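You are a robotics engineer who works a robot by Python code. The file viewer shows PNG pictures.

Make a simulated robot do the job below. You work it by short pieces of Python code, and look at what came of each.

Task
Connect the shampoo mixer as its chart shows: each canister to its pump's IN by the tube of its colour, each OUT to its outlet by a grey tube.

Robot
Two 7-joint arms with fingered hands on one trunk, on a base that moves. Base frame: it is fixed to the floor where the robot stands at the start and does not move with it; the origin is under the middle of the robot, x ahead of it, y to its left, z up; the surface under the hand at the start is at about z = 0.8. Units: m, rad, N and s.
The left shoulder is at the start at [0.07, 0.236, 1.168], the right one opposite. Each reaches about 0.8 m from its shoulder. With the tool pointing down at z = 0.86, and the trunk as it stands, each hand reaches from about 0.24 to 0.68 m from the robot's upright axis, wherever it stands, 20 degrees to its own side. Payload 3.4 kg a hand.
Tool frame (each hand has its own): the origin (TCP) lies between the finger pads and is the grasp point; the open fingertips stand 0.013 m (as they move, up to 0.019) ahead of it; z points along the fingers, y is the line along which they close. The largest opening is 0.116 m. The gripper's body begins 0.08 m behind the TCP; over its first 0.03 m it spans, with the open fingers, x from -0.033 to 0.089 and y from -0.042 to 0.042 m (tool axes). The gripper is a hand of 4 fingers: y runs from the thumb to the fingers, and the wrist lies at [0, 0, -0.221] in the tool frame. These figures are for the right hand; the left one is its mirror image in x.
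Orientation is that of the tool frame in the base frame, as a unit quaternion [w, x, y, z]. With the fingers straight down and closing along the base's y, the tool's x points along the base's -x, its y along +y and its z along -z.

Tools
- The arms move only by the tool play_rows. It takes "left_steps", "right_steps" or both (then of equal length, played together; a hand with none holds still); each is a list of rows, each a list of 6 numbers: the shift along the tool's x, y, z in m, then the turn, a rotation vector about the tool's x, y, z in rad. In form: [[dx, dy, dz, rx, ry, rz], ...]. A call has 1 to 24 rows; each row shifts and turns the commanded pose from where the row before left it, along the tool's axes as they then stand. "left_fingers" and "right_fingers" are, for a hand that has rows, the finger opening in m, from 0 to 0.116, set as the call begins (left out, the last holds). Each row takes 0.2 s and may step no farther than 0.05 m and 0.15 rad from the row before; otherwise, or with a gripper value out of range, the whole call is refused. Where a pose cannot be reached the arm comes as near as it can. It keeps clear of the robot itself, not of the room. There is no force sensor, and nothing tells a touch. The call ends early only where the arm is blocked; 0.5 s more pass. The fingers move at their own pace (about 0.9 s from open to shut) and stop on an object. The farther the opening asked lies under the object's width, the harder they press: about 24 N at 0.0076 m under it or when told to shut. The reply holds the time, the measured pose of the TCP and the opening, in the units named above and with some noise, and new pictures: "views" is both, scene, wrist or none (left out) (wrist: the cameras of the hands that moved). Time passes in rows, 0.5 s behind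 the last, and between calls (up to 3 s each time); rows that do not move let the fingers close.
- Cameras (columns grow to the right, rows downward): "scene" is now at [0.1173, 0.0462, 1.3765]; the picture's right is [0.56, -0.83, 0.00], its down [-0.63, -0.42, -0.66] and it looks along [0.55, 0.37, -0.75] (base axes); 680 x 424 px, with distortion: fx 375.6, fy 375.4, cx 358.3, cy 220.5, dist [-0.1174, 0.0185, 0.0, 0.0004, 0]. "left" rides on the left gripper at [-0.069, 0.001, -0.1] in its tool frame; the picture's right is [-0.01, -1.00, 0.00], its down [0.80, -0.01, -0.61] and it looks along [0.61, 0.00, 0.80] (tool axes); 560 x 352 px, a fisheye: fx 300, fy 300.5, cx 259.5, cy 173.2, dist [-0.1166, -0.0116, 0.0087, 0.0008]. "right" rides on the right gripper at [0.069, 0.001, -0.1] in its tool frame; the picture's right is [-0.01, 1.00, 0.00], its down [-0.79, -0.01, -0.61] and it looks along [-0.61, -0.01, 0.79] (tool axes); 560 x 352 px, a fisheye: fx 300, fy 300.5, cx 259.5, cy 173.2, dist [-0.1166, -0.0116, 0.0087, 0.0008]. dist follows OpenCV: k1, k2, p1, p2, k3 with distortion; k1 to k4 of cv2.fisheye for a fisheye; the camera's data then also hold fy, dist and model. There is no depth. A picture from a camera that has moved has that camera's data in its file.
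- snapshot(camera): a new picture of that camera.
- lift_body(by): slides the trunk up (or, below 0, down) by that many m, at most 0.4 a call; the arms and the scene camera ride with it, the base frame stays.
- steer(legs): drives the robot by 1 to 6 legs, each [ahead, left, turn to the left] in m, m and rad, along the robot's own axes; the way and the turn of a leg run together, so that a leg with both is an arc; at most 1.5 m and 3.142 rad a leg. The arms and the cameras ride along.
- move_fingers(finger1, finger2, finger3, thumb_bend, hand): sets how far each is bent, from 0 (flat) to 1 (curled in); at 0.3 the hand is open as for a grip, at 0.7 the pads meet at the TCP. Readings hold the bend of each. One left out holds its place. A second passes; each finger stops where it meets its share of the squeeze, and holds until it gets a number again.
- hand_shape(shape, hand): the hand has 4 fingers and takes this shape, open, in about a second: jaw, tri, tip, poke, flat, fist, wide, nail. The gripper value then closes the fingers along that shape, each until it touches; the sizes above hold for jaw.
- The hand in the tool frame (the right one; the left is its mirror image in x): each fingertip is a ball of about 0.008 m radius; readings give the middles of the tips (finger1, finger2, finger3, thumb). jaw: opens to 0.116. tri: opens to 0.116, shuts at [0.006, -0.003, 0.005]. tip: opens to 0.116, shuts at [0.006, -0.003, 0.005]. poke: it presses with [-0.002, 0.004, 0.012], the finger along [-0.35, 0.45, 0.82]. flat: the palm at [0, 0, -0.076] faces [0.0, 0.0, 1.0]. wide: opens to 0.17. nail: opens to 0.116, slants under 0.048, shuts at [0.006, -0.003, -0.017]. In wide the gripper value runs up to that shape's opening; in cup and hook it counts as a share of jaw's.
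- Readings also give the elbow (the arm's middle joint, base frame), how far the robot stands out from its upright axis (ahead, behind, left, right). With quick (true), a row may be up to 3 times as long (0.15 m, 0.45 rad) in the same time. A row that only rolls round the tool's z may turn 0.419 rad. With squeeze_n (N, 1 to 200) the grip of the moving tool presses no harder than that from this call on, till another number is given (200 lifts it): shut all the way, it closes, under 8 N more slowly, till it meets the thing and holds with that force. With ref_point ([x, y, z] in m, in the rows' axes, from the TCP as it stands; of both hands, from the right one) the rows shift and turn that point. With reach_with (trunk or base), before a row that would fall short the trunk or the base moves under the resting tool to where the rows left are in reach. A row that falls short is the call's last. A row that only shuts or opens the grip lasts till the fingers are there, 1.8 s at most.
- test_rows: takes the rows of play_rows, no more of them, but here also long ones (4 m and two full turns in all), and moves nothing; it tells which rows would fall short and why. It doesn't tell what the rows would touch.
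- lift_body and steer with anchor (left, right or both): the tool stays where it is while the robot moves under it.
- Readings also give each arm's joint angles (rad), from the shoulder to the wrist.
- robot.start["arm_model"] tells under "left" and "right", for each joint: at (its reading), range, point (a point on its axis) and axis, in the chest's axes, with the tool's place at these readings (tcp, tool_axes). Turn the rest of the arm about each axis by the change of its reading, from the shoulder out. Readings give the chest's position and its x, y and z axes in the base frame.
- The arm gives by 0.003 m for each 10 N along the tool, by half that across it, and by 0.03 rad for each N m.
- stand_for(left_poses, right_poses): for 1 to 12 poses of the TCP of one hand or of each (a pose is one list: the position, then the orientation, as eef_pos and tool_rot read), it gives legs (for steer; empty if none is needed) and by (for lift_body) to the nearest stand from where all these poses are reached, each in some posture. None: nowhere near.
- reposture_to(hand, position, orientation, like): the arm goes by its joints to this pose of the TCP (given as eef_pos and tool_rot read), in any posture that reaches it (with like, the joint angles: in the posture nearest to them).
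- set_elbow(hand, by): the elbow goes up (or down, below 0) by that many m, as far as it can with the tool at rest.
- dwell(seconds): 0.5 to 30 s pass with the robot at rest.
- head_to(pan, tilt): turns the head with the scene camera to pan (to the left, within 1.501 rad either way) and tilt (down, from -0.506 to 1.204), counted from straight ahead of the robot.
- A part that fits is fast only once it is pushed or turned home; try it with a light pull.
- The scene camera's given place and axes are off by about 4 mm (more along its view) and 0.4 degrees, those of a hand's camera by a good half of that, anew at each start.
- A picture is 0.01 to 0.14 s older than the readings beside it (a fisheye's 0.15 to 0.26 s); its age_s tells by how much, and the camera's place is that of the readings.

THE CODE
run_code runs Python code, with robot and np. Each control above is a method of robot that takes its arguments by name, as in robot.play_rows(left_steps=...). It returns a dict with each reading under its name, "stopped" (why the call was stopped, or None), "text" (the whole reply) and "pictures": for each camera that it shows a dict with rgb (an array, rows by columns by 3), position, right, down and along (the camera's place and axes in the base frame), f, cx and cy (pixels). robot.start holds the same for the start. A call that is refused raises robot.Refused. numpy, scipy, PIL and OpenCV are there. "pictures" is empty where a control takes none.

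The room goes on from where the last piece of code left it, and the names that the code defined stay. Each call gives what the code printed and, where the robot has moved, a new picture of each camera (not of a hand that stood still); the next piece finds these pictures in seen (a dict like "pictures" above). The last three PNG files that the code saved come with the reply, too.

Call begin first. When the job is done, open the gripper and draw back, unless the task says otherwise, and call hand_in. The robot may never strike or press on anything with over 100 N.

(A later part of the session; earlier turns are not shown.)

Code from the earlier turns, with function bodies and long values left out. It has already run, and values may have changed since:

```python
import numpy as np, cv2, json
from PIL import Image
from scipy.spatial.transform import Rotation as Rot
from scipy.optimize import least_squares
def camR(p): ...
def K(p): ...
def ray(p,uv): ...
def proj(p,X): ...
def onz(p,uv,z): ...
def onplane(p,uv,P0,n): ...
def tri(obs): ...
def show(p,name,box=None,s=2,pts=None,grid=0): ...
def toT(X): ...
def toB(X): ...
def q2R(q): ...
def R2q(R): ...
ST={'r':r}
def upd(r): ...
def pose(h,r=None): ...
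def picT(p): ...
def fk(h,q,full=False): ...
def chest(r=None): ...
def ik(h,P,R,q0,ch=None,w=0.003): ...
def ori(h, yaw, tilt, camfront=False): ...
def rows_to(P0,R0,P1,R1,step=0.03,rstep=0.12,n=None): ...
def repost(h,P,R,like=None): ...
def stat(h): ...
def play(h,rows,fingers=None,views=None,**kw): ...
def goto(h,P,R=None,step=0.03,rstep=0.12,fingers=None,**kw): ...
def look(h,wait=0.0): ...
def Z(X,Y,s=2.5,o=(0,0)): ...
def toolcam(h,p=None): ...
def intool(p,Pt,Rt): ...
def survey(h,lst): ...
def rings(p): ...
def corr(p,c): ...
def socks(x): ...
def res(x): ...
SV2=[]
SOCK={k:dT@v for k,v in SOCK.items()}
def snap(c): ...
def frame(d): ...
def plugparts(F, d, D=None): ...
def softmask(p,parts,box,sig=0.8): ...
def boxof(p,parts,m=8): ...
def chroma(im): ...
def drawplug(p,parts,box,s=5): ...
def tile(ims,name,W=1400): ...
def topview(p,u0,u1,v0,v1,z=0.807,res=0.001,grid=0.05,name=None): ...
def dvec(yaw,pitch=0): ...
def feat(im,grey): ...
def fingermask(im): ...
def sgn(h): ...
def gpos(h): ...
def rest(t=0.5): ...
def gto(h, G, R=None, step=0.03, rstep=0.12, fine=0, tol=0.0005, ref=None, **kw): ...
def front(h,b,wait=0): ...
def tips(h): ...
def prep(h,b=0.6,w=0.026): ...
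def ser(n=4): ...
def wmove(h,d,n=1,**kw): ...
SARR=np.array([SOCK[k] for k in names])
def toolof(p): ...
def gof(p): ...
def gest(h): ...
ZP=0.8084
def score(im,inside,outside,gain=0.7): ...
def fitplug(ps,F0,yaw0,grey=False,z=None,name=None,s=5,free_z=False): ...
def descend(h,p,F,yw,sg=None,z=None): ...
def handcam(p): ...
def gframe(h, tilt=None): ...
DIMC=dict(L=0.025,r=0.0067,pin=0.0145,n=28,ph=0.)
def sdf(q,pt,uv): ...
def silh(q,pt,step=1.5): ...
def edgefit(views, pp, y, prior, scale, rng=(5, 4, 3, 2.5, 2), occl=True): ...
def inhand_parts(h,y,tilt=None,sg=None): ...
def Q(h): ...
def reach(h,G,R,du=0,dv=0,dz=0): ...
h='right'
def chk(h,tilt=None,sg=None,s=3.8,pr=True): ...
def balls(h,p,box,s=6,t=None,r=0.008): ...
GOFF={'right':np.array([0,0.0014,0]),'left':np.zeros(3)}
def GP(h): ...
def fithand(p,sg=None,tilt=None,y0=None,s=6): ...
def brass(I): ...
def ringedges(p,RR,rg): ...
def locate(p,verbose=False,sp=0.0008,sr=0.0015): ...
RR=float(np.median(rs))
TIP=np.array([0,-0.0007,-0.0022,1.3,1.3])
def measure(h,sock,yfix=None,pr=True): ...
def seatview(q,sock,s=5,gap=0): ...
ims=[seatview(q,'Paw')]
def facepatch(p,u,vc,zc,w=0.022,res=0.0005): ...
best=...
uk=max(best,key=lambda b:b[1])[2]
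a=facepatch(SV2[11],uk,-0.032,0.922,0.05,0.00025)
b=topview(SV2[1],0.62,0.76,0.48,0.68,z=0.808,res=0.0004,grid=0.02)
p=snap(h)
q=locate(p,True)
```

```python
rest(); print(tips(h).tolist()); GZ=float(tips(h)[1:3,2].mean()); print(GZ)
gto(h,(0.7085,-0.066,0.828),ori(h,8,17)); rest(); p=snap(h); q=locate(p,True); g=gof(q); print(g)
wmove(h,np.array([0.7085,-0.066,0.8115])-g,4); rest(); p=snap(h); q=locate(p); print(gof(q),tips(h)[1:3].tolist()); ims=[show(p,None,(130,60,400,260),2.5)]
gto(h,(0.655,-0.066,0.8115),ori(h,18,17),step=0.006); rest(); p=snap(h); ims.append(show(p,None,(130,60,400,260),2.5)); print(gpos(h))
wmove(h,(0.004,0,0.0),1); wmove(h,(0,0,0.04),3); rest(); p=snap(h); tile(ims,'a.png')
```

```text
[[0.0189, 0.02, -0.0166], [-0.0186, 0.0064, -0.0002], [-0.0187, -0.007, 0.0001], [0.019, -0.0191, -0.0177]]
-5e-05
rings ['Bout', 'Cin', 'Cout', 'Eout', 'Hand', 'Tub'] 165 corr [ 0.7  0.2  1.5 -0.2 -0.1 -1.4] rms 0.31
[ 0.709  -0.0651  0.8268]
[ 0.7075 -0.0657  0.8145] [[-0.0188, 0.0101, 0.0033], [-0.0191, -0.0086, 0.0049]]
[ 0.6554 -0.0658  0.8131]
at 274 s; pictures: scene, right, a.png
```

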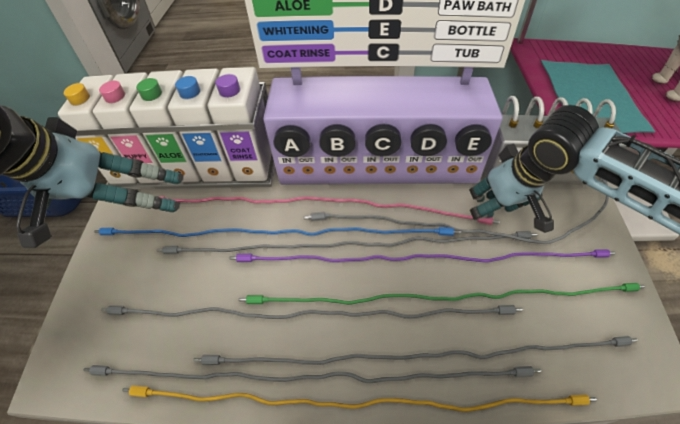

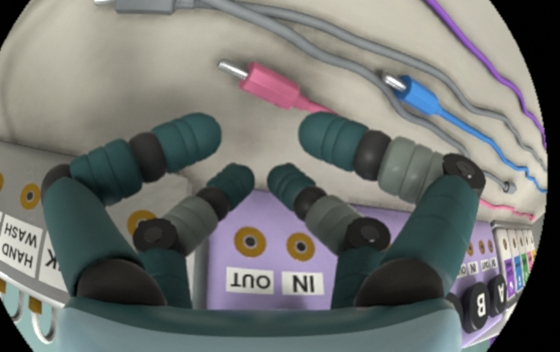

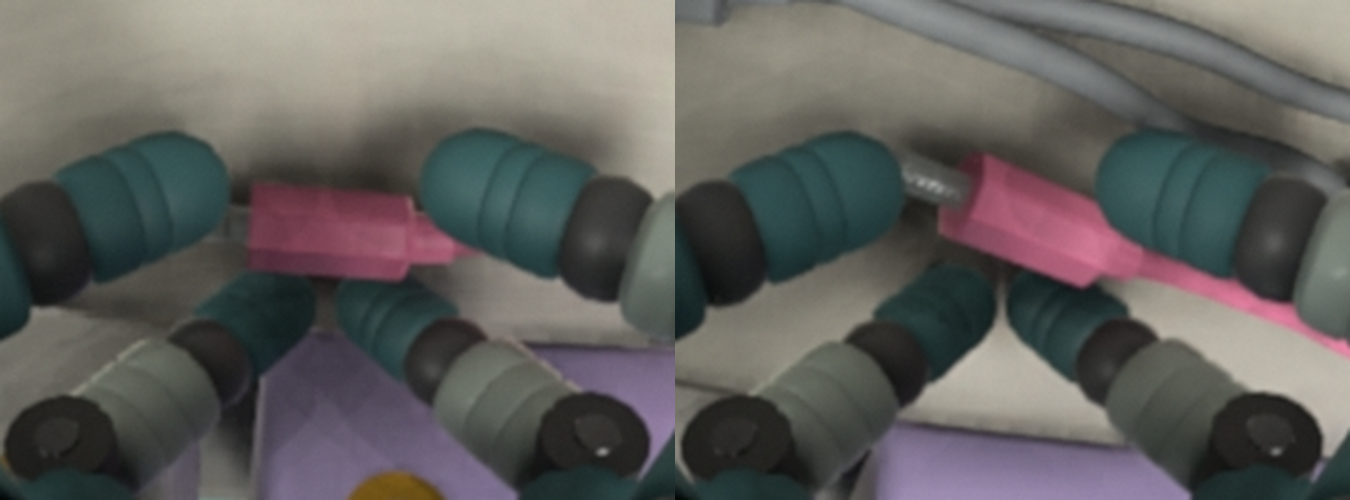

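```python
q=locate(p,True); F,yw,ims=fitplug(q,onz(q,(245,70),ZP)[0][:2],-105); print(F,yw)
hc=handcam(p); print('knuckle',onplane(hc,[(463,172),(488,185),(42,195)],(0.019,0,0),np.array([1.,0,0])),onplane(hc,[(463,172),(488,185),(42,195)],(0.03,0,0),np.array([1.,0,0])))
GZ=-0.0175
def nail(h,w=0.026):
    upd(robot.hand_shape(shape='nail',hand=h)); play(h,[[0]*6],fingers=w); rest(1.0)
def clear_u(G,yw,half=0.066):
    d=dvec(yw); l=dvec(yw+90)
    return max((G+d*a+l*b)[0]+0.013 for a in (0,-0.038) for b in (-half,half))
SG=0.018
G=F-dvec(yw)*SG; print('max u',clear_u(G,yw))
wmove(h,(-0.02,0,0.02),2); nail(h)
gto(h,(G[0]-0.01,G[1],0.86),ori(h,yw,0)); rest()
p=snap(h); F,yw,im2=fitplug(p,F[:2],yw); print(F,yw,gof(p)); tile(ims+im2,'a.png')
```

```text
rings ['Ein', 'Eout', 'Hand', 'Tub'] 127 corr [-0.6  1.3  1.4 -0.7 -1.5 -0.7] rms 0.19
[ 0.6333 -0.0789  0.8084] -104.45005509002908
knuckle [[ 0.019   0.0699 -0.039 ]
 [ 0.019   0.0798 -0.0465]
 [ 0.019  -0.0688 -0.0492]] [[ 0.03    0.0541 -0.0533]
 [ 0.03    0.0617 -0.059 ]
 [ 0.03   -0.0525 -0.0611]]
max u 0.7241721694662059
[ 0.6332 -0.0789  0.8084] -104.78132561898234 [ 0.6263 -0.0618  0.8618]
at 284 s; pictures: scene, right, a.png
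```

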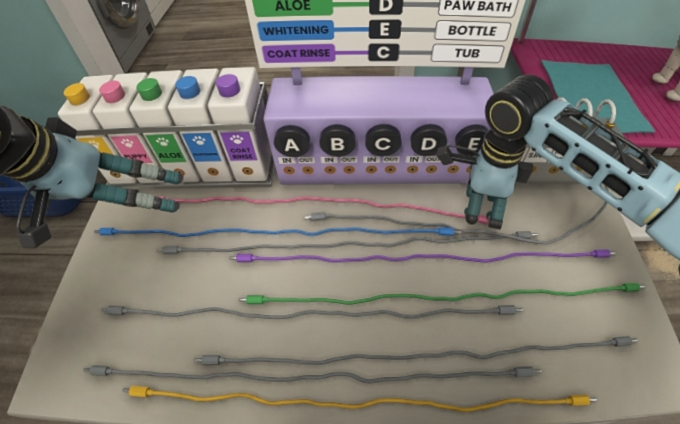

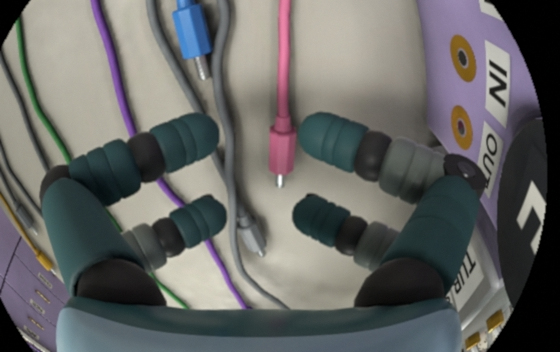

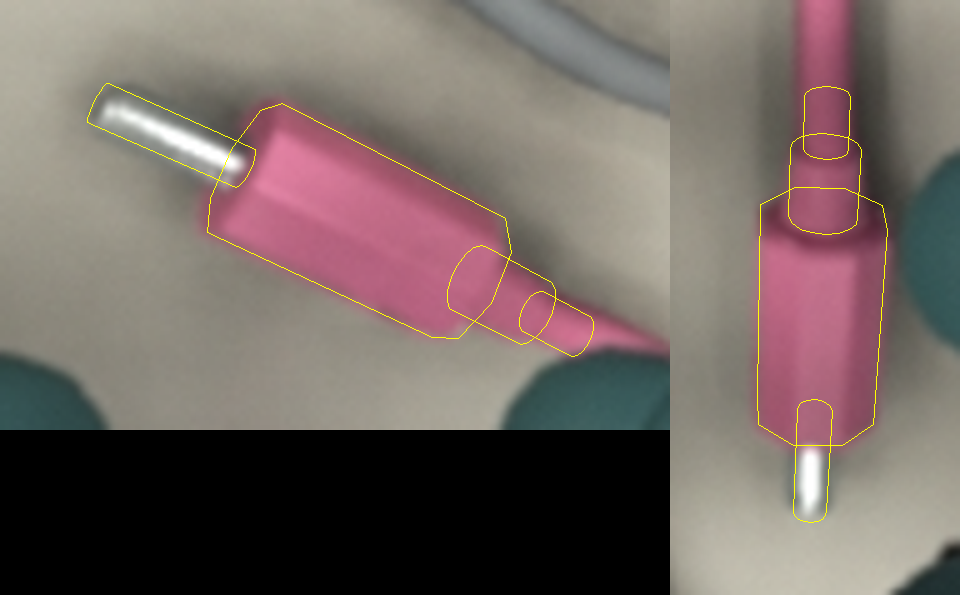

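```python
def grab(h,F,yw,sg=None,hy=None,w=None,grey=False,lift=0.03,sq=5):
    sg=sg or SG; hy=yw if hy is None else hy
    G=F-dvec(yw)*sg
    if w: play(h,[[0]*6],fingers=w); rest(0.5)
    g=gpos(h); gto(h,(g[0],g[1],0.835),ori(h,hy,0)); gto(h,(G[0],G[1],0.828),ori(h,hy,0)); rest()
    p=snap(h); F,yw,ims=fitplug(p,F[:2],yw,grey=grey,s=3); G=F-dvec(yw)*sg; g=gof(p); gz=(g[2]+gpos(h)[2])/2
    wmove(h,(G[0]-g[0],G[1]-g[1],0.814-gz),3); rest(); g,p=gest(h)
    F2,yw2,im2=fitplug(p,F[:2],yw,grey=grey,s=3); G=F2-dvec(yw2)*sg; e=G-gof(p)
    if np.hypot(e[0],e[1])>0.004: print('large last correction',e); e[:2]=0
    wmove(h,(e[0],e[1],0.8088-g[2]),2); rest(); g,p=gest(h)
    F3,yw3,im3=fitplug(p,F2[:2],yw2,grey=grey,s=3); sgm=float((F3-gof(p))@dvec(yw3))
    print('down at',g,'plug',F3,round(yw3,1),'sg',round(sgm,4),'lat',round(float((F3-dvec(yw3)*sgm-gof(p))@dvec(yw3+90)),4))
    play(h,[[0]*6],fingers=0.0,squeeze_n=sq); rest(0.5)
    wmove(h,(0,0,0.016),2); wmove(h,(0,0,lift-0.016),2); rest()
    ST['sg']=sgm; p,y,tipT,d,im=chk(h,0,sgm,s=3)
    tile(ims+im3+[im],'a.png'); return y
def inhand_parts(h,y,tilt=None,sg=None):
    A=gframe(h,0); d=A@dvec(y[3],y[4]); C=GP(h)+A@y[:3]; F=C+d*(sg or ST['sg']); return plugparts(F,d,DIMC),F,d
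y=grab(h,F,yw,hy=-101,w=0.021)
```

```text
down at [ 0.6389 -0.0615  0.8089] plug [ 0.6328 -0.0782  0.8084] -104.8 sg 0.0173 lat -0.0008
t 294.6 plug [-0.2 -0.2  0.6] [-1.8 -2.1] sep 25.5 tipz [-17.6 -17.6] tipy [ 12.6 -12.9]
at 295 s; pictures: scene, right, a.png
```

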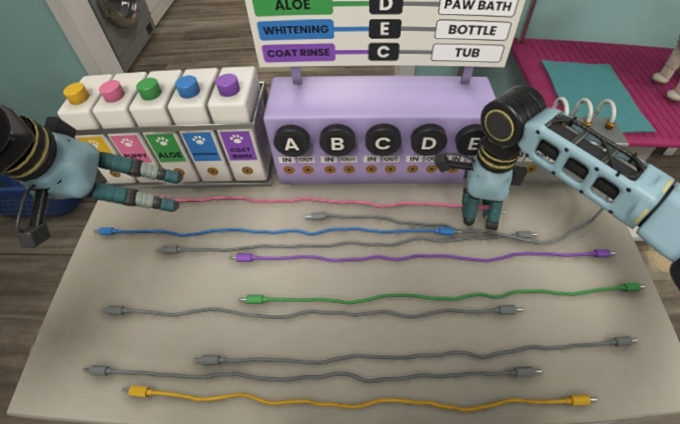

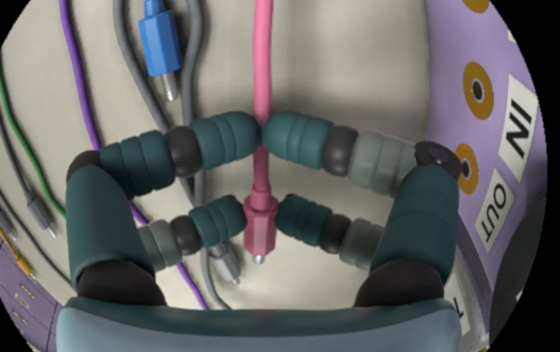

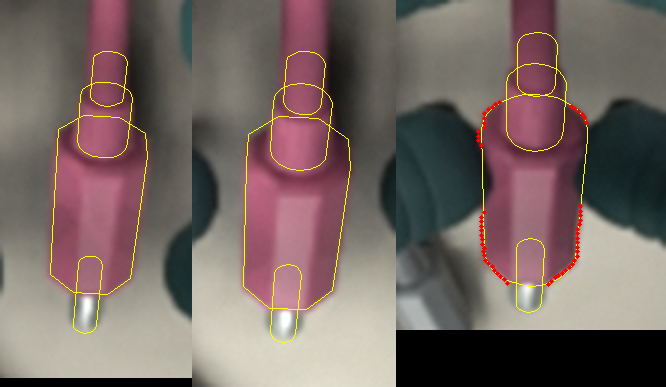

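```python
gto(h,(0.62,-0.05,0.865),ori(h,-80,0),step=0.02)
gto(h,(0.62,0.02,0.875),ori(h,0,0),step=0.02,rstep=0.1); rest(); chk(h)
def base_to(u,v,anchor=None):
    c,C=chest(); hd=np.arctan2(C[1,0],C[0,0]); d=Rot.from_euler('z',-hd).as_matrix()@np.array([u-c[0],v-c[1],0])
    kw={'anchor':anchor} if anchor else {}
    r=upd(robot.steer(legs=[[float(d[0]),float(d[1]),float(-hd) if abs(hd)>0.01 else 0.]],**kw)); print('base',chest()[0],round(np.arctan2(chest()[1][1,0],chest()[1][0,0]),3)); return r
gto('left',(0.50,0.48,1.03),ori('left',0,20))
base_to(0.15,0.295); rest(); chk(h); print(gpos(h),reach(h,(0.715,0.2986,0.846),ori(h,0,0)))
```

```text
t 299.9 plug [-0.1 -0.3  0.3] [-1.2 -2.4] sep 25.5 tipz [-17.6 -17.6] tipy [ 12.6 -12.9]
base [0.1513 0.2933 1.165 ] 0.003
t 303.4 plug [-0.1 -0.1  0.5] [-2.1 -2.2] sep 25.5 tipz [-17.6 -17.6] tipy [ 12.6 -12.9]
[0.6517 0.148  0.8773] (array([ 1.24, -0.  , -1.37,  0.88,  1.19, -1.51, -0.7 ]), np.float64(0.0001), array([0.48, 0.08, 1.08]))
at 303 s; pictures: scene, right, left
```

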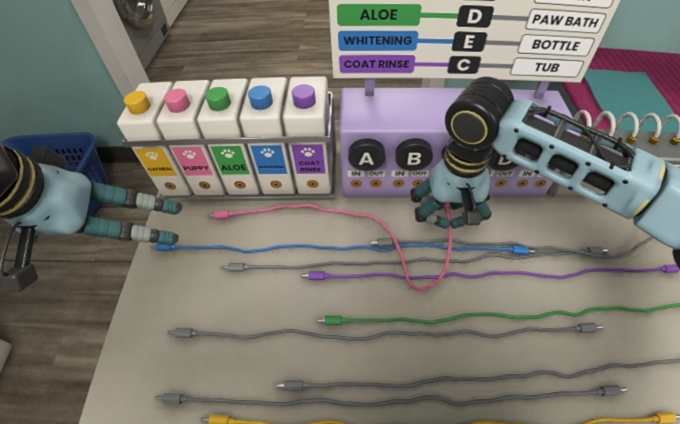

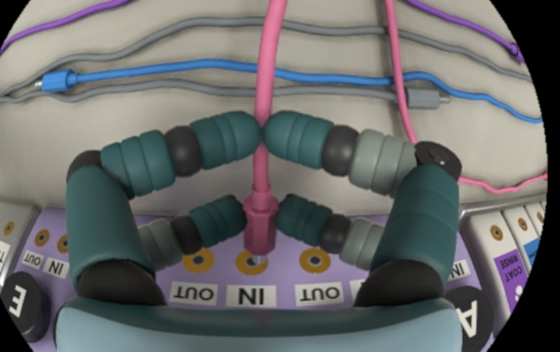

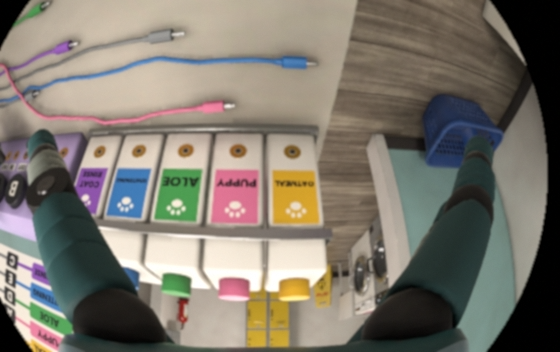

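```python
gto(h,(0.60,0.19,0.89),ori(h,0,0),step=0.02)
gto(h,(0.60,0.30,0.88),ori(h,0,0),step=0.02)
gto(h,(0.65,0.2986,0.847),ori(h,0,0),step=0.015); rest()
p,y,tipT,d,im=chk(h); m=measure(h,'Ain',y); tile([im,m['im']],'a.png')
```

```text
t 309.8 plug [-0.1 -0.1  0.3] [-2.8 -2.2] sep 25.5 tipz [-17.6 -17.6] tipy [ 12.6 -12.9]
tip-sock [-44.7  -0.6   0.4] yaw,pitch -2.9 -2.0 inhand [-0.1 -0.1  0.3] [-2.8 -2.2] edges 207 sep 25.5 vis-pic [ 1.3  0.7 -0.3]
at 310 s; pictures: scene, right, a.png
```

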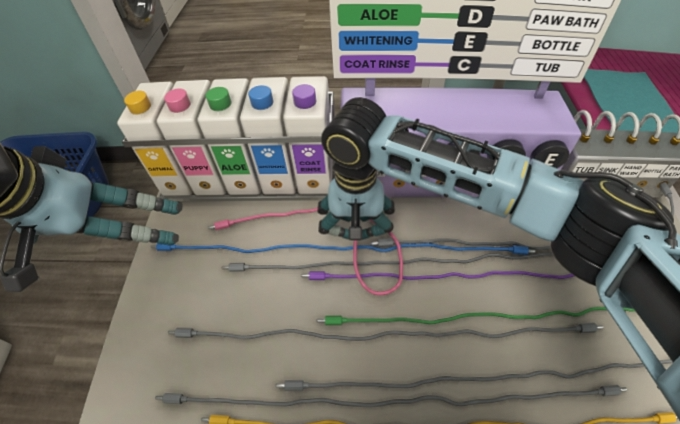

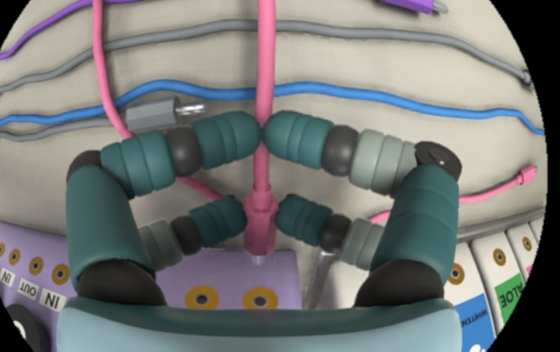

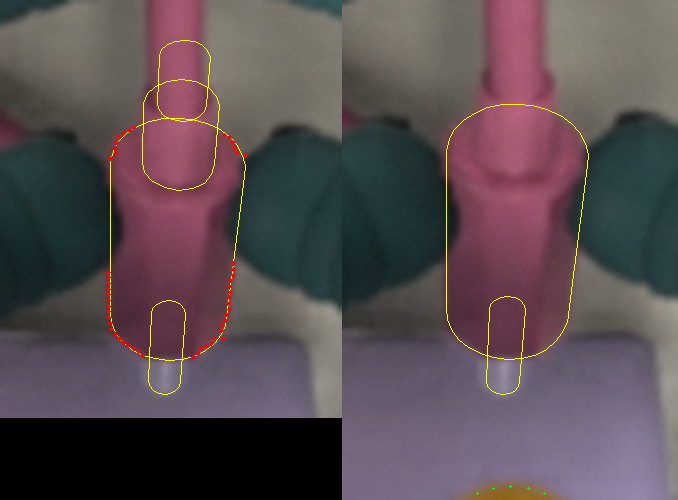

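```python
def hmeas(h,sock,y,pr=True,tag=''):
    p=snap(h); q=locate(p); P,R=toolof(q)
    parts,F,d=inhand_parts(h,y); tipT=F+d*DIMC['pin']; CT_=F-d*ST['sg']
    tip=P+R@tipT-SOCK[sock]; C=P+R@CT_-SOCK[sock]; t=tips(h)
    hc=handcam(p); c=proj(hc,GP(h))[0]; box=(int(c[0])-38,int(c[1])-45,int(c[0])+38,int(c[1])+62); im=drawplug(hc,[parts[0]],box,3.5)
    tt=np.arange(25)*np.pi/12
    for a in (proj(q,SOCK[sock]+RR*np.c_[0*tt,np.cos(tt),np.sin(tt)])-box[:2]+.5)*3.5: cv2.circle(im,tuple(int(v) for v in a),1,(0,255,0),-1)
    L=ST['sg']+DIMC['pin']; dep=C[0]+L; cv2.putText(im,'%s %.1f'%(tag,dep*1000),(4,14),0,0.5,(255,255,255),1)
    if pr: print(tag,'depth %.1f'%(dep*1000),'tip',np.round(tip[1:]*1000,1),'C',np.round(C[1:]*1000,1),'tilt %.1f'%np.degrees(np.arcsin(R[0,2])),'edges',q['nr'],'sep %.1f'%((t[1,1]-t[2,1])*1000),'vis-pic',np.round((gof(q)-gof(p))*1000,1))
    return dict(p=p,q=q,P=P,R=R,tip=tip,C=C,tipT=tipT,CT=CT_,dep=dep,im=im,L=L)
def relmove(h,m,ref,dw,Rn=None,n=2):
    # shift the tool-frame point ref by dw (table frame) and turn the tool to Rn, from the seen pose m
    R0=m['R']; Rn=R0 if Rn is None else Rn
    ang=np.linalg.norm(Rot.from_matrix(R0.T@Rn).as_rotvec()); n=max(n,int(ang/0.04)+1,int(np.linalg.norm(dw)/0.008)+1)
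    r=play(h,rows_to(np.zeros(3),R0,np.array(dw)+R0@ref-Rn@ref,Rn,n=n)); rest(); return r
def align(h,sock,y,tilt):
    Rn=ori(h,-y[3],tilt); ims=[]
    m=hmeas(h,sock,y,pr=False)
    relmove(h,m,m['tipT'],np.array([-0.012,0,0])-m['tip'],Rn)
    for i in range(6):
        m=hmeas(h,sock,y,tag='a%d'%i); ims.append(m['im']); e=m['tip']
        if e[0]>-0.0045 and np.hypot(e[1],e[2])<0.0008: break
        relmove(h,m,m['tipT'],np.array([-0.0045 if i==0 else -0.0025,0,0])-e)
    return m,ims
m,ims=align(h,'Ain',y,6); tile(ims,'a.png')
```

```text
a0 depth -12.1 tip [-1.  -0.5] C [-1.  -2.6] tilt 5.9 edges 218 sep 25.5 vis-pic [ 1.3 -0.6  0.2]
a1 depth -4.4 tip [0.3 0. ] C [ 0.2 -2.1] tilt 5.9 edges 179 sep 25.5 vis-pic [-0.3 -0.2 -0.2]
a2 depth -2.9 tip [ 0.3 -0.1] C [ 0.3 -2.2] tilt 6.0 edges 183 sep 25.5 vis-pic [ 2.   0.6 -0.6]
at 315 s; pictures: scene, right, a.png
```

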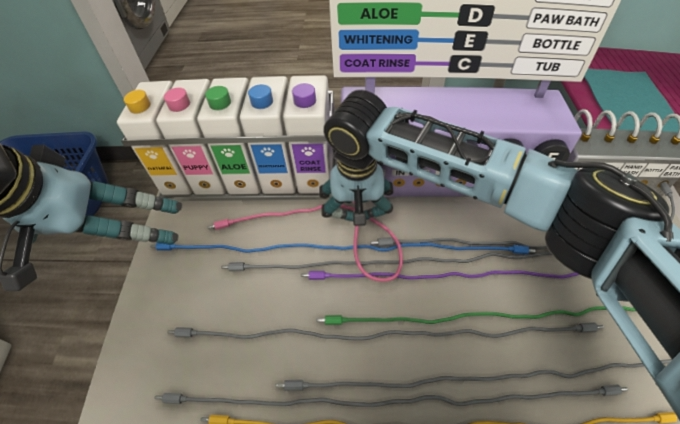

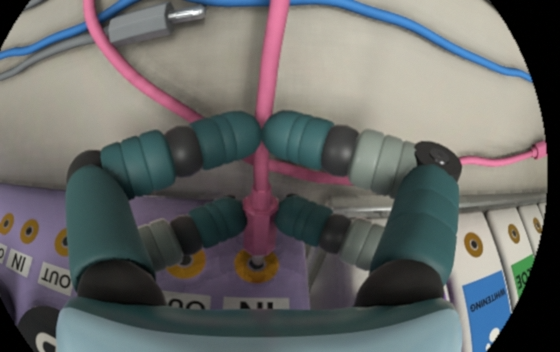

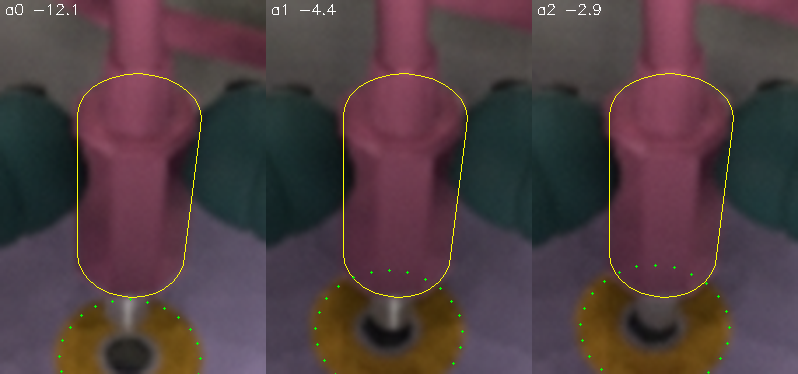

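```python
def push(h,sock,y,m,tiltf,deps,gain=0.7):
    ims=[]; c0=m.get('c0',m['C'][2]-m['tip'][2])
    for d in deps:
        Rn=ori(h,-y[3],tiltf(d)); zt=c0*np.clip((0.009-d)/0.007,0,1)
        dw=np.array([min(d-m['dep'],0.0045),-gain*m['C'][1],gain*(zt-m['C'][2])])
        r=relmove(h,m,m['CT'],dw,Rn); m=hmeas(h,sock,y,tag='p%.0f'%(d*1000)); m['c0']=c0; ims.append(m['im'])
        if r.get('stopped'): break
    return m,ims
pumpt=lambda d: max(6,1100*d+1)
m,ims=push(h,'Ain',y,m,pumpt,(0.001,0.004,0.007,0.0095)); tile(ims,'a.png')
```

```text
p1 depth 0.7 tip [-0.7 -0.3] C [-0.7 -2.5] tilt 6.1 edges 171 sep 25.5 vis-pic [ 1.4 -0.2  0. ]
p4 depth 3.0 tip [-0.3  1.3] C [-0.4 -0.9] tilt 6.1 edges 158 sep 25.5 vis-pic [ 0.5  0.5 -0. ]
p7 depth 6.4 tip [-0.6  3.1] C [-0.5 -0.5] tilt 8.7 edges 165 sep 25.5 vis-pic [-0.7 -0.5 -0.2]
p10 depth 9.2 tip [0.1 5.7] C [0.3 0.6] tilt 11.3 edges 142 sep 25.5 vis-pic [ 0.9 -0.8 -0.1]
at 320 s; pictures: scene, right, a.png
```

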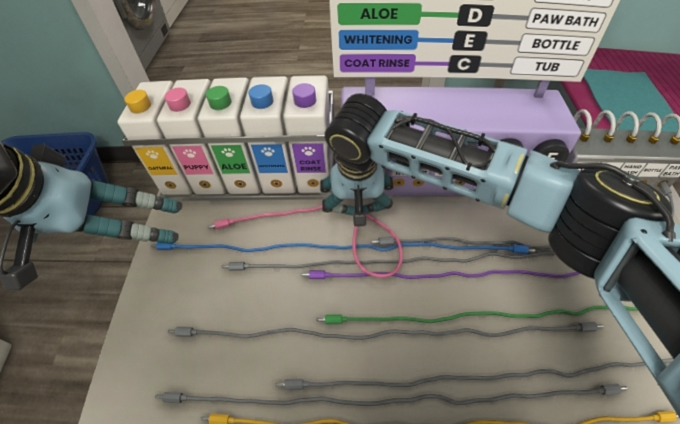

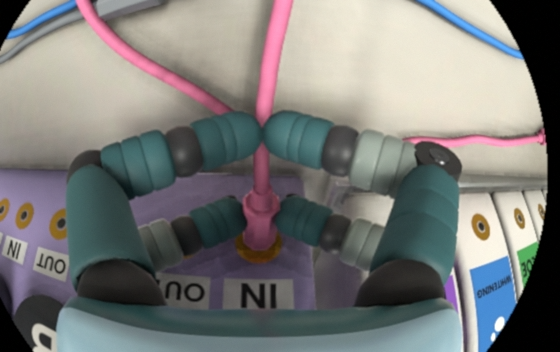

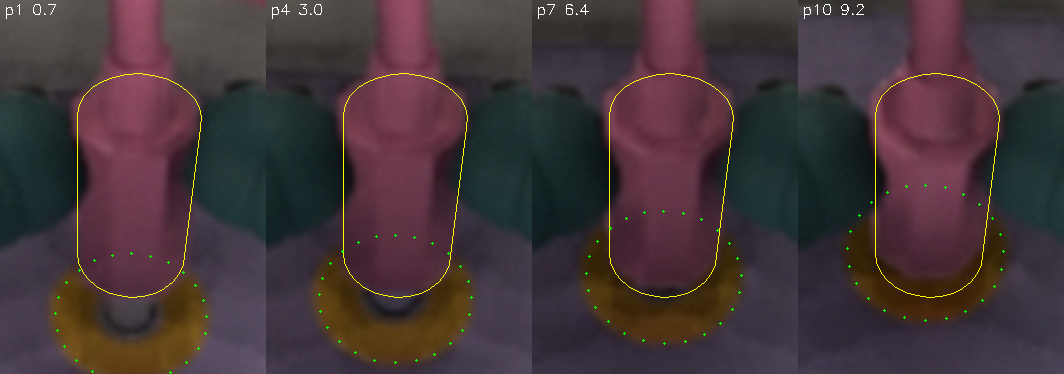

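```python
m,ims=push(h,'Ain',y,m,pumpt,(0.012,0.0145,0.0165,0.0175)); tile(ims,'a.png')
```

```text
p12 depth 10.5 tip [0.6 6.9] C [0.5 0.4] tilt 14.0 edges 153 sep 24.8 vis-pic [ 1.4  0.7 -0.4]
p14 depth 14.8 tip [-0.4  8.6] C [-0.5  0.5] tilt 17.0 edges 140 sep 24.8 vis-pic [0.9 0.1 0.2]
p16 depth 15.5 tip [-0.3  9.2] C [-0.1 -0.1] tilt 19.2 edges 146 sep 26.1 vis-pic [1.8 1.2 0.7]
p18 depth 17.8 tip [0.1 9.7] C [ 0.2 -0.3] tilt 20.5 edges 150 sep 26.1 vis-pic [ 1.3  0.8 -0.5]
at 325 s; pictures: scene, right, a.png
```

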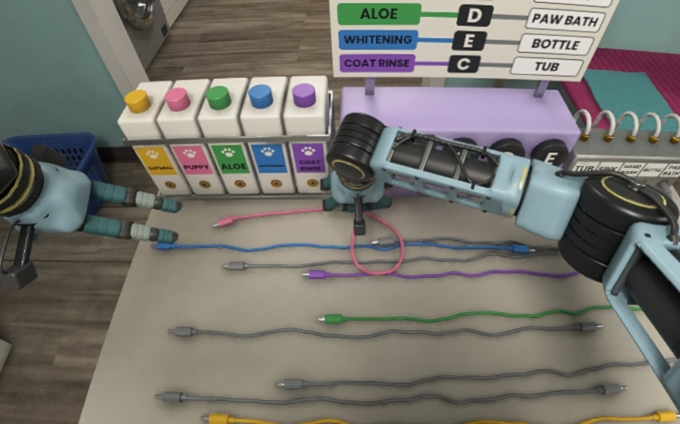

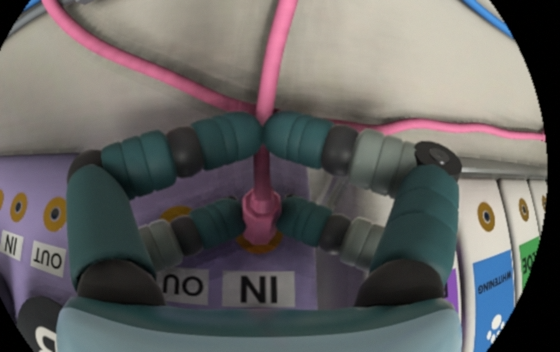

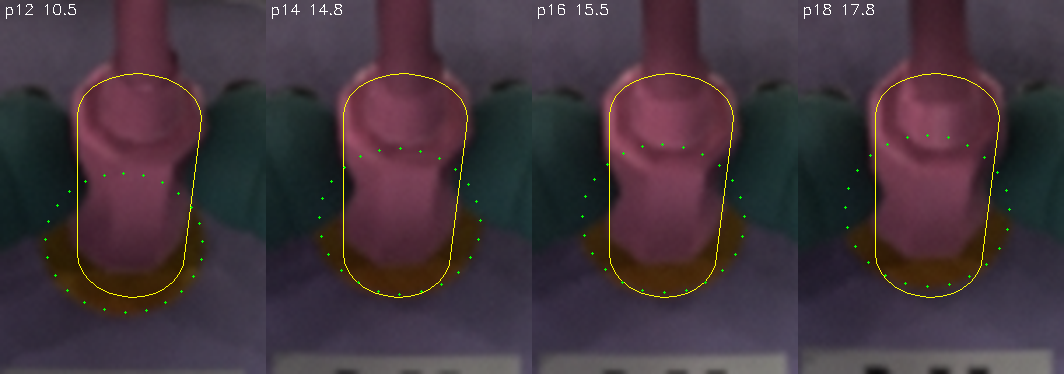

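```python
def seatgap(qs,sock,s=5):
    pp=lambda y: plugparts(SOCK[sock]+[-y[0],0,0]-dvec(y[1],y[2])*0,dvec(y[1],y[2]),DIMC)
    y,E=edgefit([(q,q['rgb']) for q in qs],pp,[0.0005,0,0],lambda y:[y[0]/0.01,y[1]/3,y[2]/3],[.001,2,2],rng=(4,3,2,2))
    ims=[]
    for q,e in zip(qs,E):
        parts=plugparts(SOCK[sock],(1,0,0),DIMC); box=boxof(q,parts[:2],18); a=drawplug(q,parts[:2],box,s)
        for x_ in e: cv2.circle(a,tuple(int(v) for v in (x_-box[:2]+.5)*s),1,(255,0,0),-1)
        cv2.putText(a,sock,(4,14),0,0.5,(255,255,255),1); ims.append(a)
    print(sock,'gap mm %.1f'%(y[0]*1000),'yaw,pitch',np.round(y[1:],1),'edges',[len(e) for e in E]); return y,ims
def release(h,sock,y,side=None,pull=True):
    ims=[]
    if pull:
        m0=hmeas(h,sock,y,pr=False); wmove(h,(-0.005,0,0),3); rest(); m=hmeas(h,sock,y,tag='pull'); print('hand came back %.1f of 5 mm'%((m0['dep']-m['dep'])*1000))
        wmove(h,(0.003,0,0),2)
    play(h,[[0]*6],fingers=0.021); rest(0.5)
    wmove(h,(-0.010,0,0.024),4); g=gpos(h); S=SOCK[sock]
    gto(h,(0.680,S[1],0.885),ori(h,0,5),step=0.015,rstep=0.08); rest(); q1=locate(snap(h))
    side=side or (-30 if h=='right' else 30)
    gto(h,(0.662,S[1]-np.sign(side)*0.035,0.895),ori(h,side,5),step=0.015); rest(); q2=locate(snap(h))
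    yy,ims=seatgap([q1,q2],sock); return yy,ims
yy,ims=release(h,'Ain',y,side=30); tile(ims,'a.png')
```

```text
pull depth 16.5 tip [0.1 9. ] C [ 0.3 -0.8] tilt 20.2 edges 149 sep 27.3 vis-pic [ 0.6 -0.9  0.2]
hand came back 1.3 of 5 mm
Ain gap mm -0.1 yaw,pitch [0.3 1.8] edges [66, 53]
at 334 s; pictures: scene, right, a.png
```

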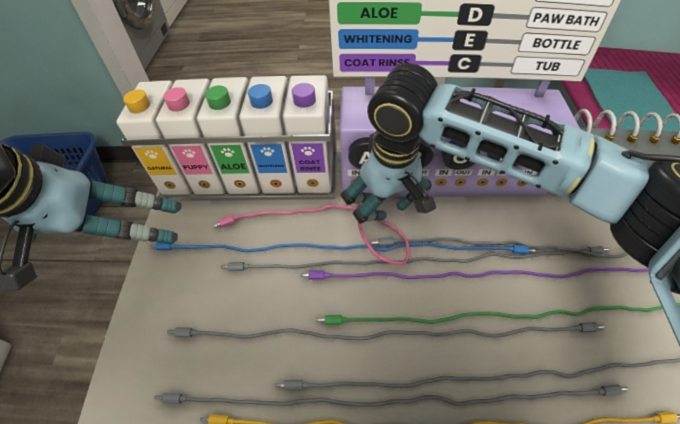

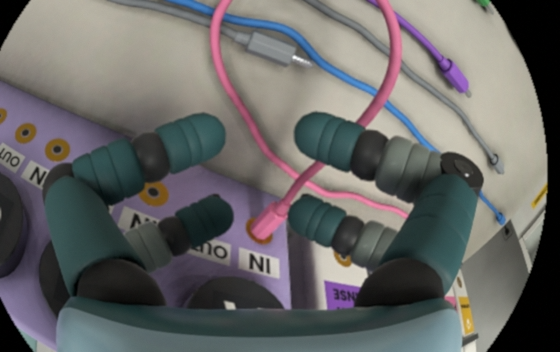

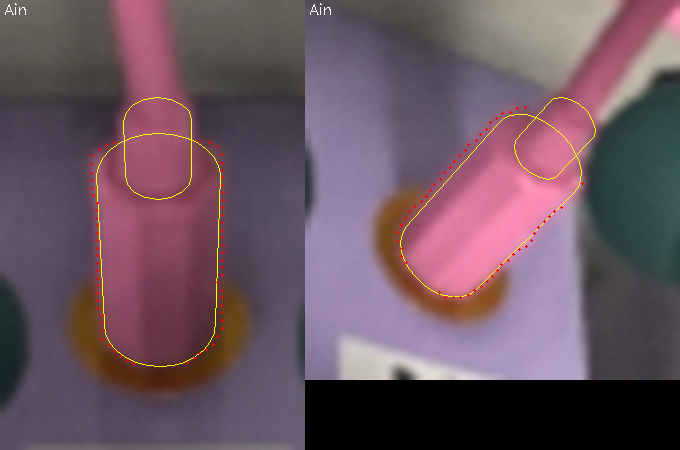

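```python
gto('right',(0.60,0.20,0.96),ori('right',10,5),step=0.04); gto('right',(0.55,0.03,1.0),ori('right',0,10),step=0.04)
h='left'; nail(h,0.024); print(tips(h).tolist())
sc=snap('scene'); a=topview(sc,0.5,0.75,0.15,0.70,res=0.0008)
gto(h,(0.62,0.56,0.90),ori(h,45,0),step=0.04); rest(); p=snap(h); q=locate(p,True)
b=balls(h,p,(150,95,370,255),3); c=topview(q,0.58,0.74,0.46,0.68,res=0.0005,grid=0.02); tile([a,b,c],'a.png')
```

```text
[[-0.0185, 0.0207, -0.017], [0.0197, 0.0205, -0.0171], [0.0196, -0.0207, -0.0164], [-0.0195, -0.0195, -0.0173]]
rings ['Oat', 'Puppy', 'White'] 74 corr [-1.4 -0.2  0.4  0.7 -1.   0.3] rms 0.28
at 344 s; pictures: scene, right, left, a.png
```

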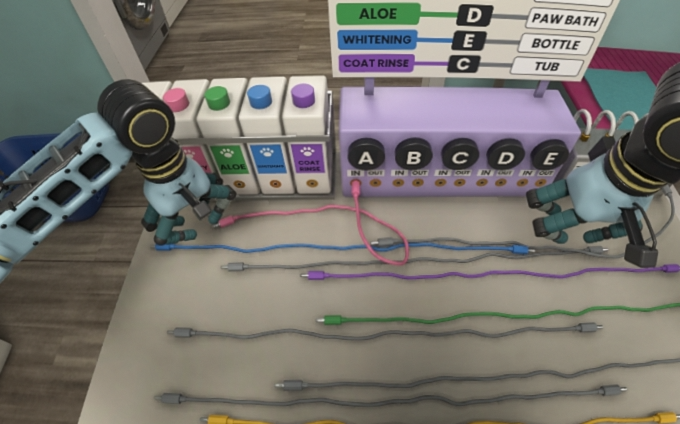

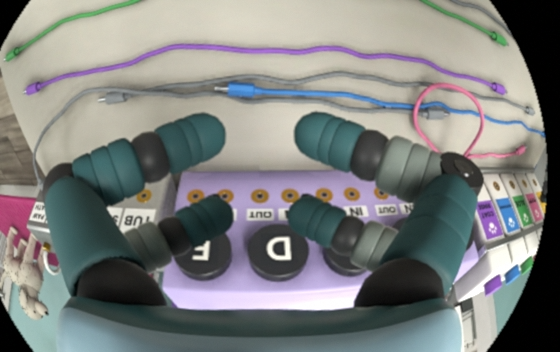

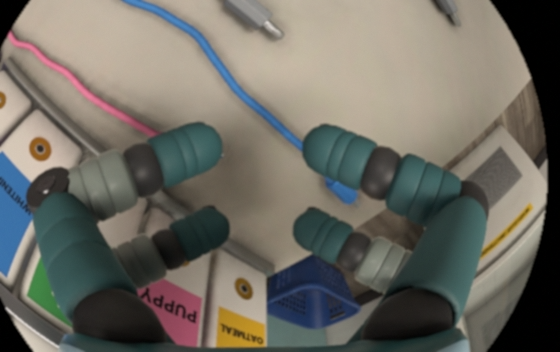

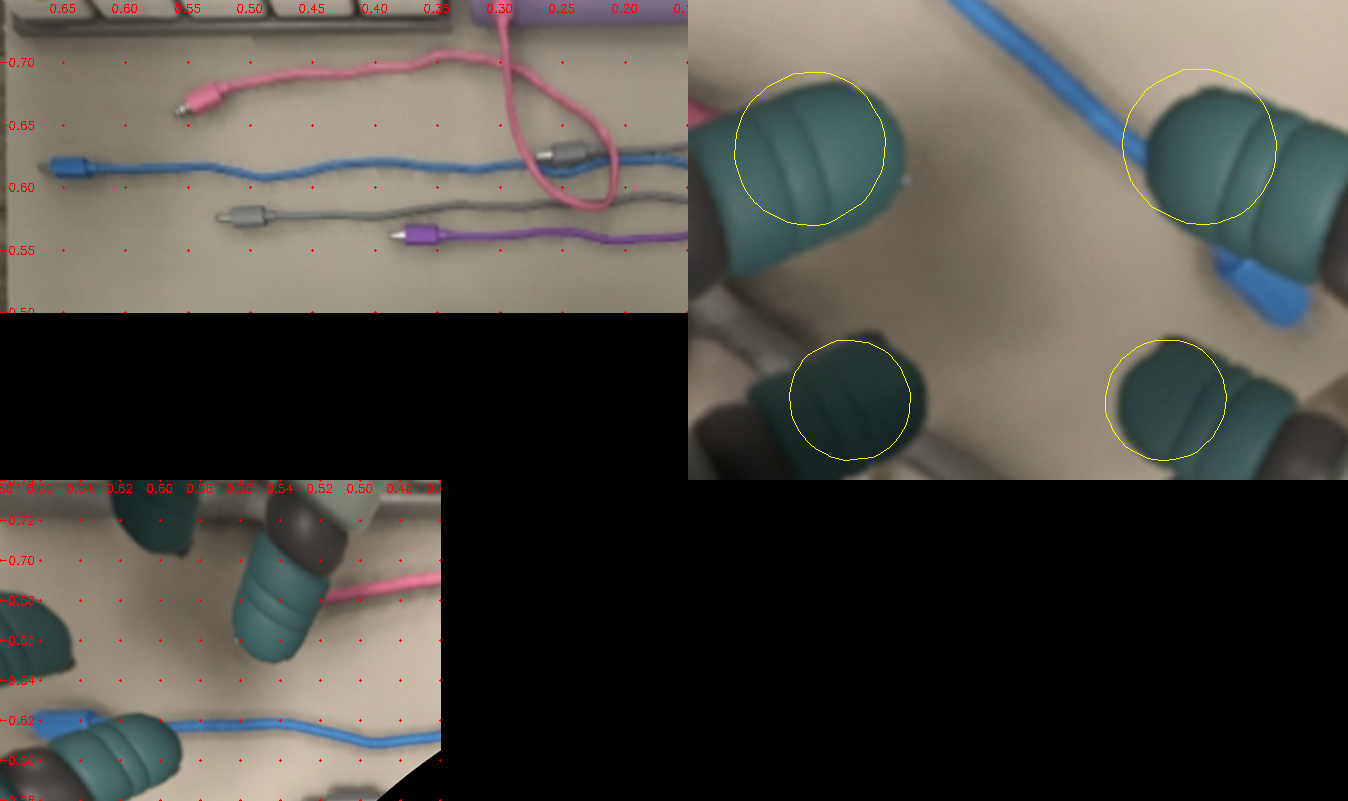

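```python
gto(h,(0.52,0.60,0.90),ori(h,60,0),step=0.04)
FD={'left':[],'right':[]}
for shape,w in (('nail',0.02),('nail',0.032),('nail',0.044),('jaw',0.03),('jaw',0.05),('jaw',0.07)):
    for hh in ('left','right'):
        if ST['r'][hh+'_shape']!=shape: upd(robot.hand_shape(shape=shape,hand=hh))
    upd(robot.play_rows(left_steps=[[0]*6],right_steps=[[0]*6],left_fingers=w,right_fingers=w)); rest(1.5)
    for hh in ('left','right'): FD[hh].append((snap(hh),tips(hh).copy()))
def tipfit(hh):
    x=np.r_[GOFF[hh],0.0076]
    for rg in (8,5,3):
        D=[]
        for p,t in FD[hh]:
            hc=handcam(p); f=cv2.GaussianBlur(p['rgb'],(0,0),0.7).astype(np.float32); sc=(f[...,1]-f[...,0])/(f.sum(-1)+20)
            for c in t:
                uv=proj(hc,c+x[:3])[0]; s=-np.sign(uv[0]-261); v=c+x[:3]-hc['position']; v/=np.linalg.norm(v)
                a=np.cross(hc['down'],v); a/=np.linalg.norm(a); b=np.cross(v,a)
                for ang in np.radians(np.arange(-70,41,10)):
                    e=s*a*np.cos(ang)+b*np.sin(ang); P_=proj(hc,[c+x[:3]+e*x[3],c+x[:3]+e*(x[3]+.0005)]); n=P_[1]-P_[0]; n/=np.linalg.norm(n)
                    ts=np.arange(-rg-1,rg+1.01,.25); X=P_[0]+ts[:,None]*n
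                    I=cv2.remap(f,X[None,:,0].astype(np.float32),X[None,:,1].astype(np.float32),cv2.INTER_LINEAR)[0]
                    g=I[8:,0]-I[:-8,0]; k=np.argmax(g)
                    if g[k]>15 and 0<k<len(g)-1: D.append((hc,c,e,X[k+4],n))
        f_=lambda x: np.array([(proj(hc,c+x[:3]+e*x[3])[0]-U)@n for hc,c,e,U,n in D])
        s=least_squares(f_,x,x_scale=.001,loss='soft_l1',f_scale=1.5); x=s.x
    return x,np.std(s.fun),len(D)
for hh in ('left','right'): print(hh,tipfit(hh))
```

```text
left (array([ 0.002 , -0.0017,  0.0011,  0.0077]), np.float64(1.1607370898594218), 285)
right (array([-0.0011,  0.0011,  0.0013,  0.0075]), np.float64(1.10519222781931), 275)
at 362 s; pictures: scene, right, left
```

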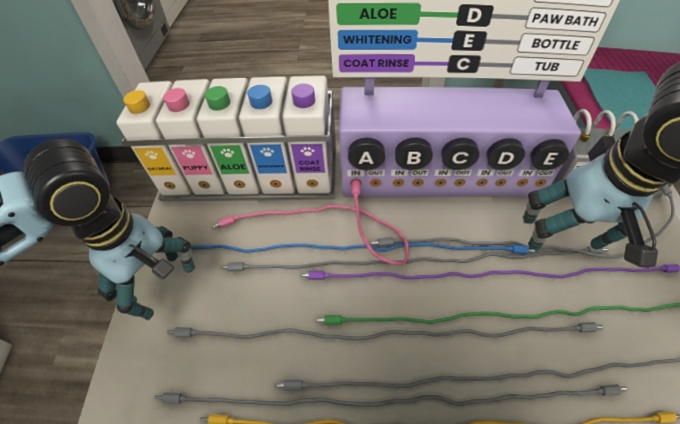

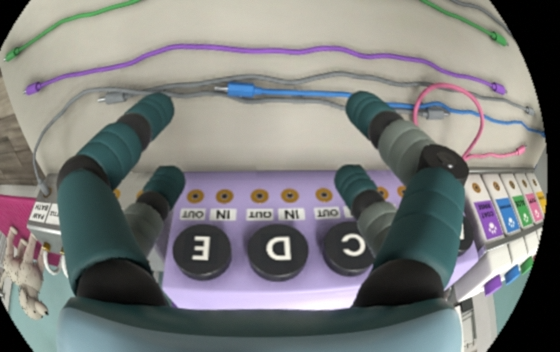

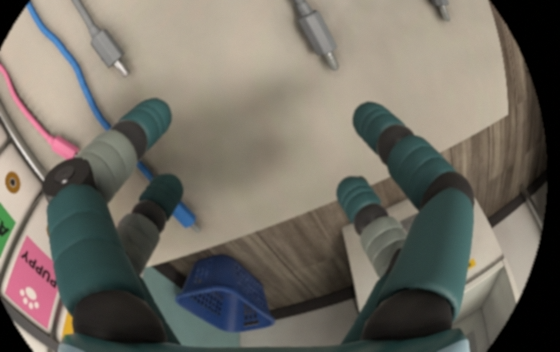

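```python
GOFF={'left':np.array([0.002,-0.0017,0]),'right':np.array([-0.0011,0.0011,0])}
def park(h):
    c=chest()[0]; g=gpos(h)
    if g[2]<0.95: gto(h,(min(g[0],0.62),g[1],0.97),None,step=0.04)
    gto(h,(max(c[0]+0.33,0.45),c[1]-sgn(h)*0.43,1.10),ori(h,0,10),step=0.045,rstep=0.14)
def scenefix(p):
    rg=rings(p); c=np.zeros(6)
    im=cv2.GaussianBlur(p['rgb'],(0,0),1.5).astype(float); b=(im[...,0]-im[...,2])
    pr=proj(p,SARR); J=[];U=[]
    for j,uv in enumerate(pr):
        x_,y_=int(round(uv[0])),int(round(uv[1]))
        if not(10<x_<670 and 10<y_<414): continue
        w=np.clip(b[y_-7:y_+8,x_-7:x_+8]-25,0,None)
        if w.sum()<300: continue
        Y,X=np.mgrid[-7:8,-7:8]; J.append(j); U.append([x_+(w*X).sum()/w.sum(),y_+(w*Y).sum()/w.sum()])
    if len(J)<4: return p
    s=least_squares(lambda c: np.r_[((proj(corr(p,c),SARR[J])-np.array(U))/0.5).ravel(),c[:3]/0.004,c[3:]/0.007],c,x_scale=.001,loss='soft_l1')
    return corr(p,s.x)
def overview(name='a.png',u0=0.28,res=0.0008):
    c=chest()[0]; out=[]
    for vt in (0.42,-0.08):
        upd(robot.head_to(pan=float(np.arctan2(vt-c[1],0.62)),tilt=1.02)); rest(); out.append(scenefix(snap('scene')))
    A=[topview(p,u0,0.77,-0.37,0.71,res=res) for p in out]; k=int((0.71-0.17)/res)
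    a=np.hstack([A[0][:,:k],A[1][:,k:]]); Image.fromarray(a).save(name); ST['ov']=out
    upd(robot.head_to(pan=0.0,tilt=1.0)); return a
for hh in ('left','right'): nail(hh,0.024); park(hh)
overview();
```

```text
at 380 s; pictures: scene, right, left, a.png
```

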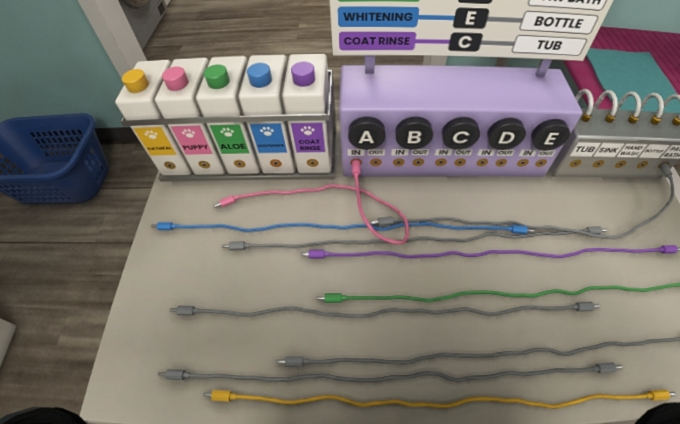

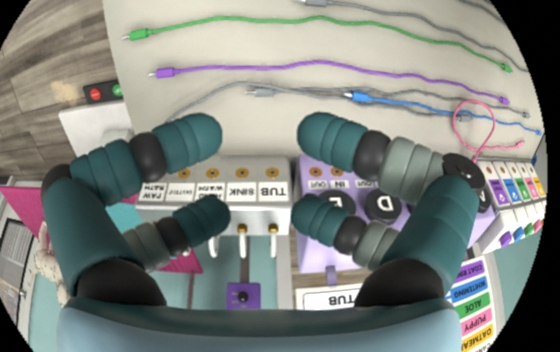

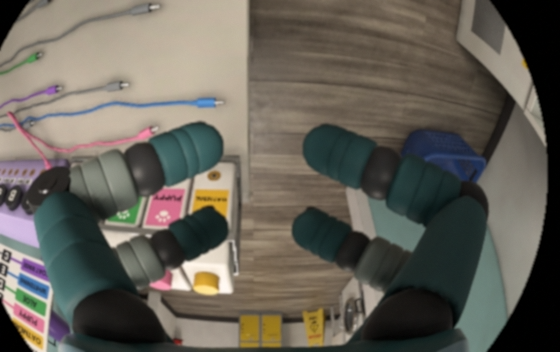

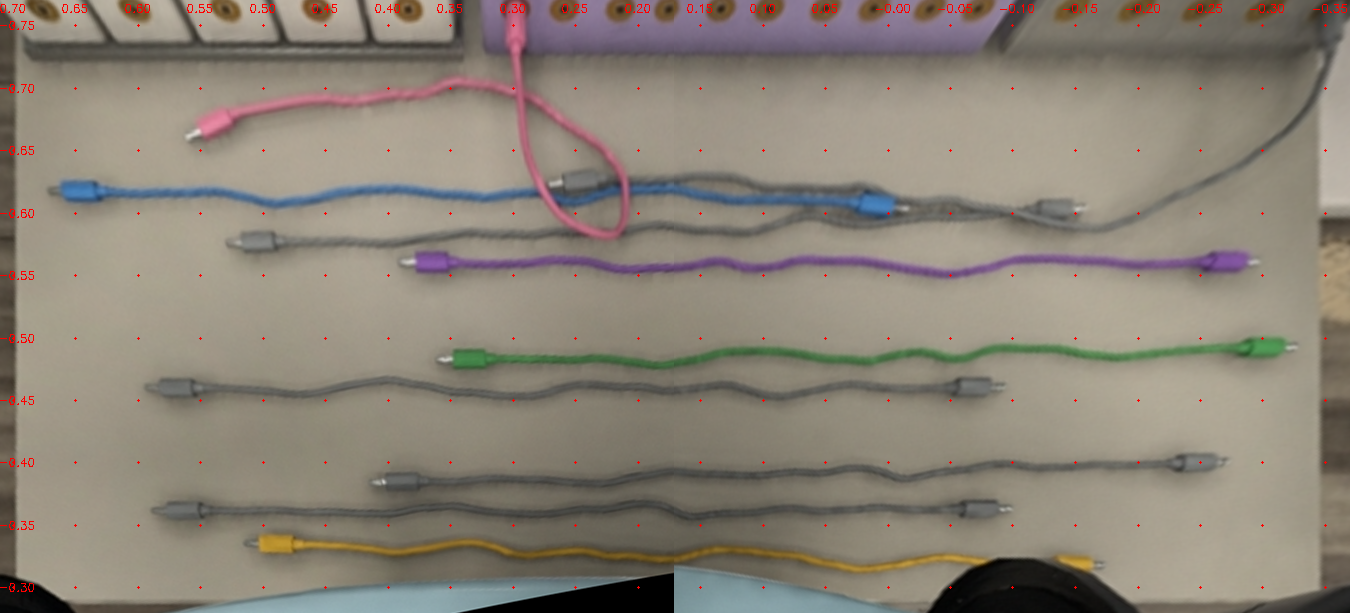

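```python
base_to(0.13,0.10); h='right'
upd(robot.hand_shape(shape='jaw',hand=h)); play(h,[[0]*6],fingers=0.02); rest(1.0); GZ=0.005; print(tips(h).tolist())
gto(h,(0.60,-0.26,0.95),ori(h,-40,0),step=0.04); gto(h,(0.615,-0.24,0.87),ori(h,-68,0)); rest()
p=snap(h); q=locate(p,True); topview(q,0.52,0.70,-0.34,0.06,z=0.804,res=0.0004,grid=0.02,name='a.png');
```

```text
base [0.1308 0.1035 1.1673] 0.006
[[0.0194, 0.0181, 0.005], [-0.0188, 0.0181, 0.0045], [-0.0183, -0.0182, 0.0048], [0.019, -0.0171, 0.0042]]
rings ['Sink', 'Tub'] 72 corr [ 1.2 -0.6 -0.6  0.3  1.1  0.1] rms 0.19
at 391 s; pictures: scene, right, left, a.png
```

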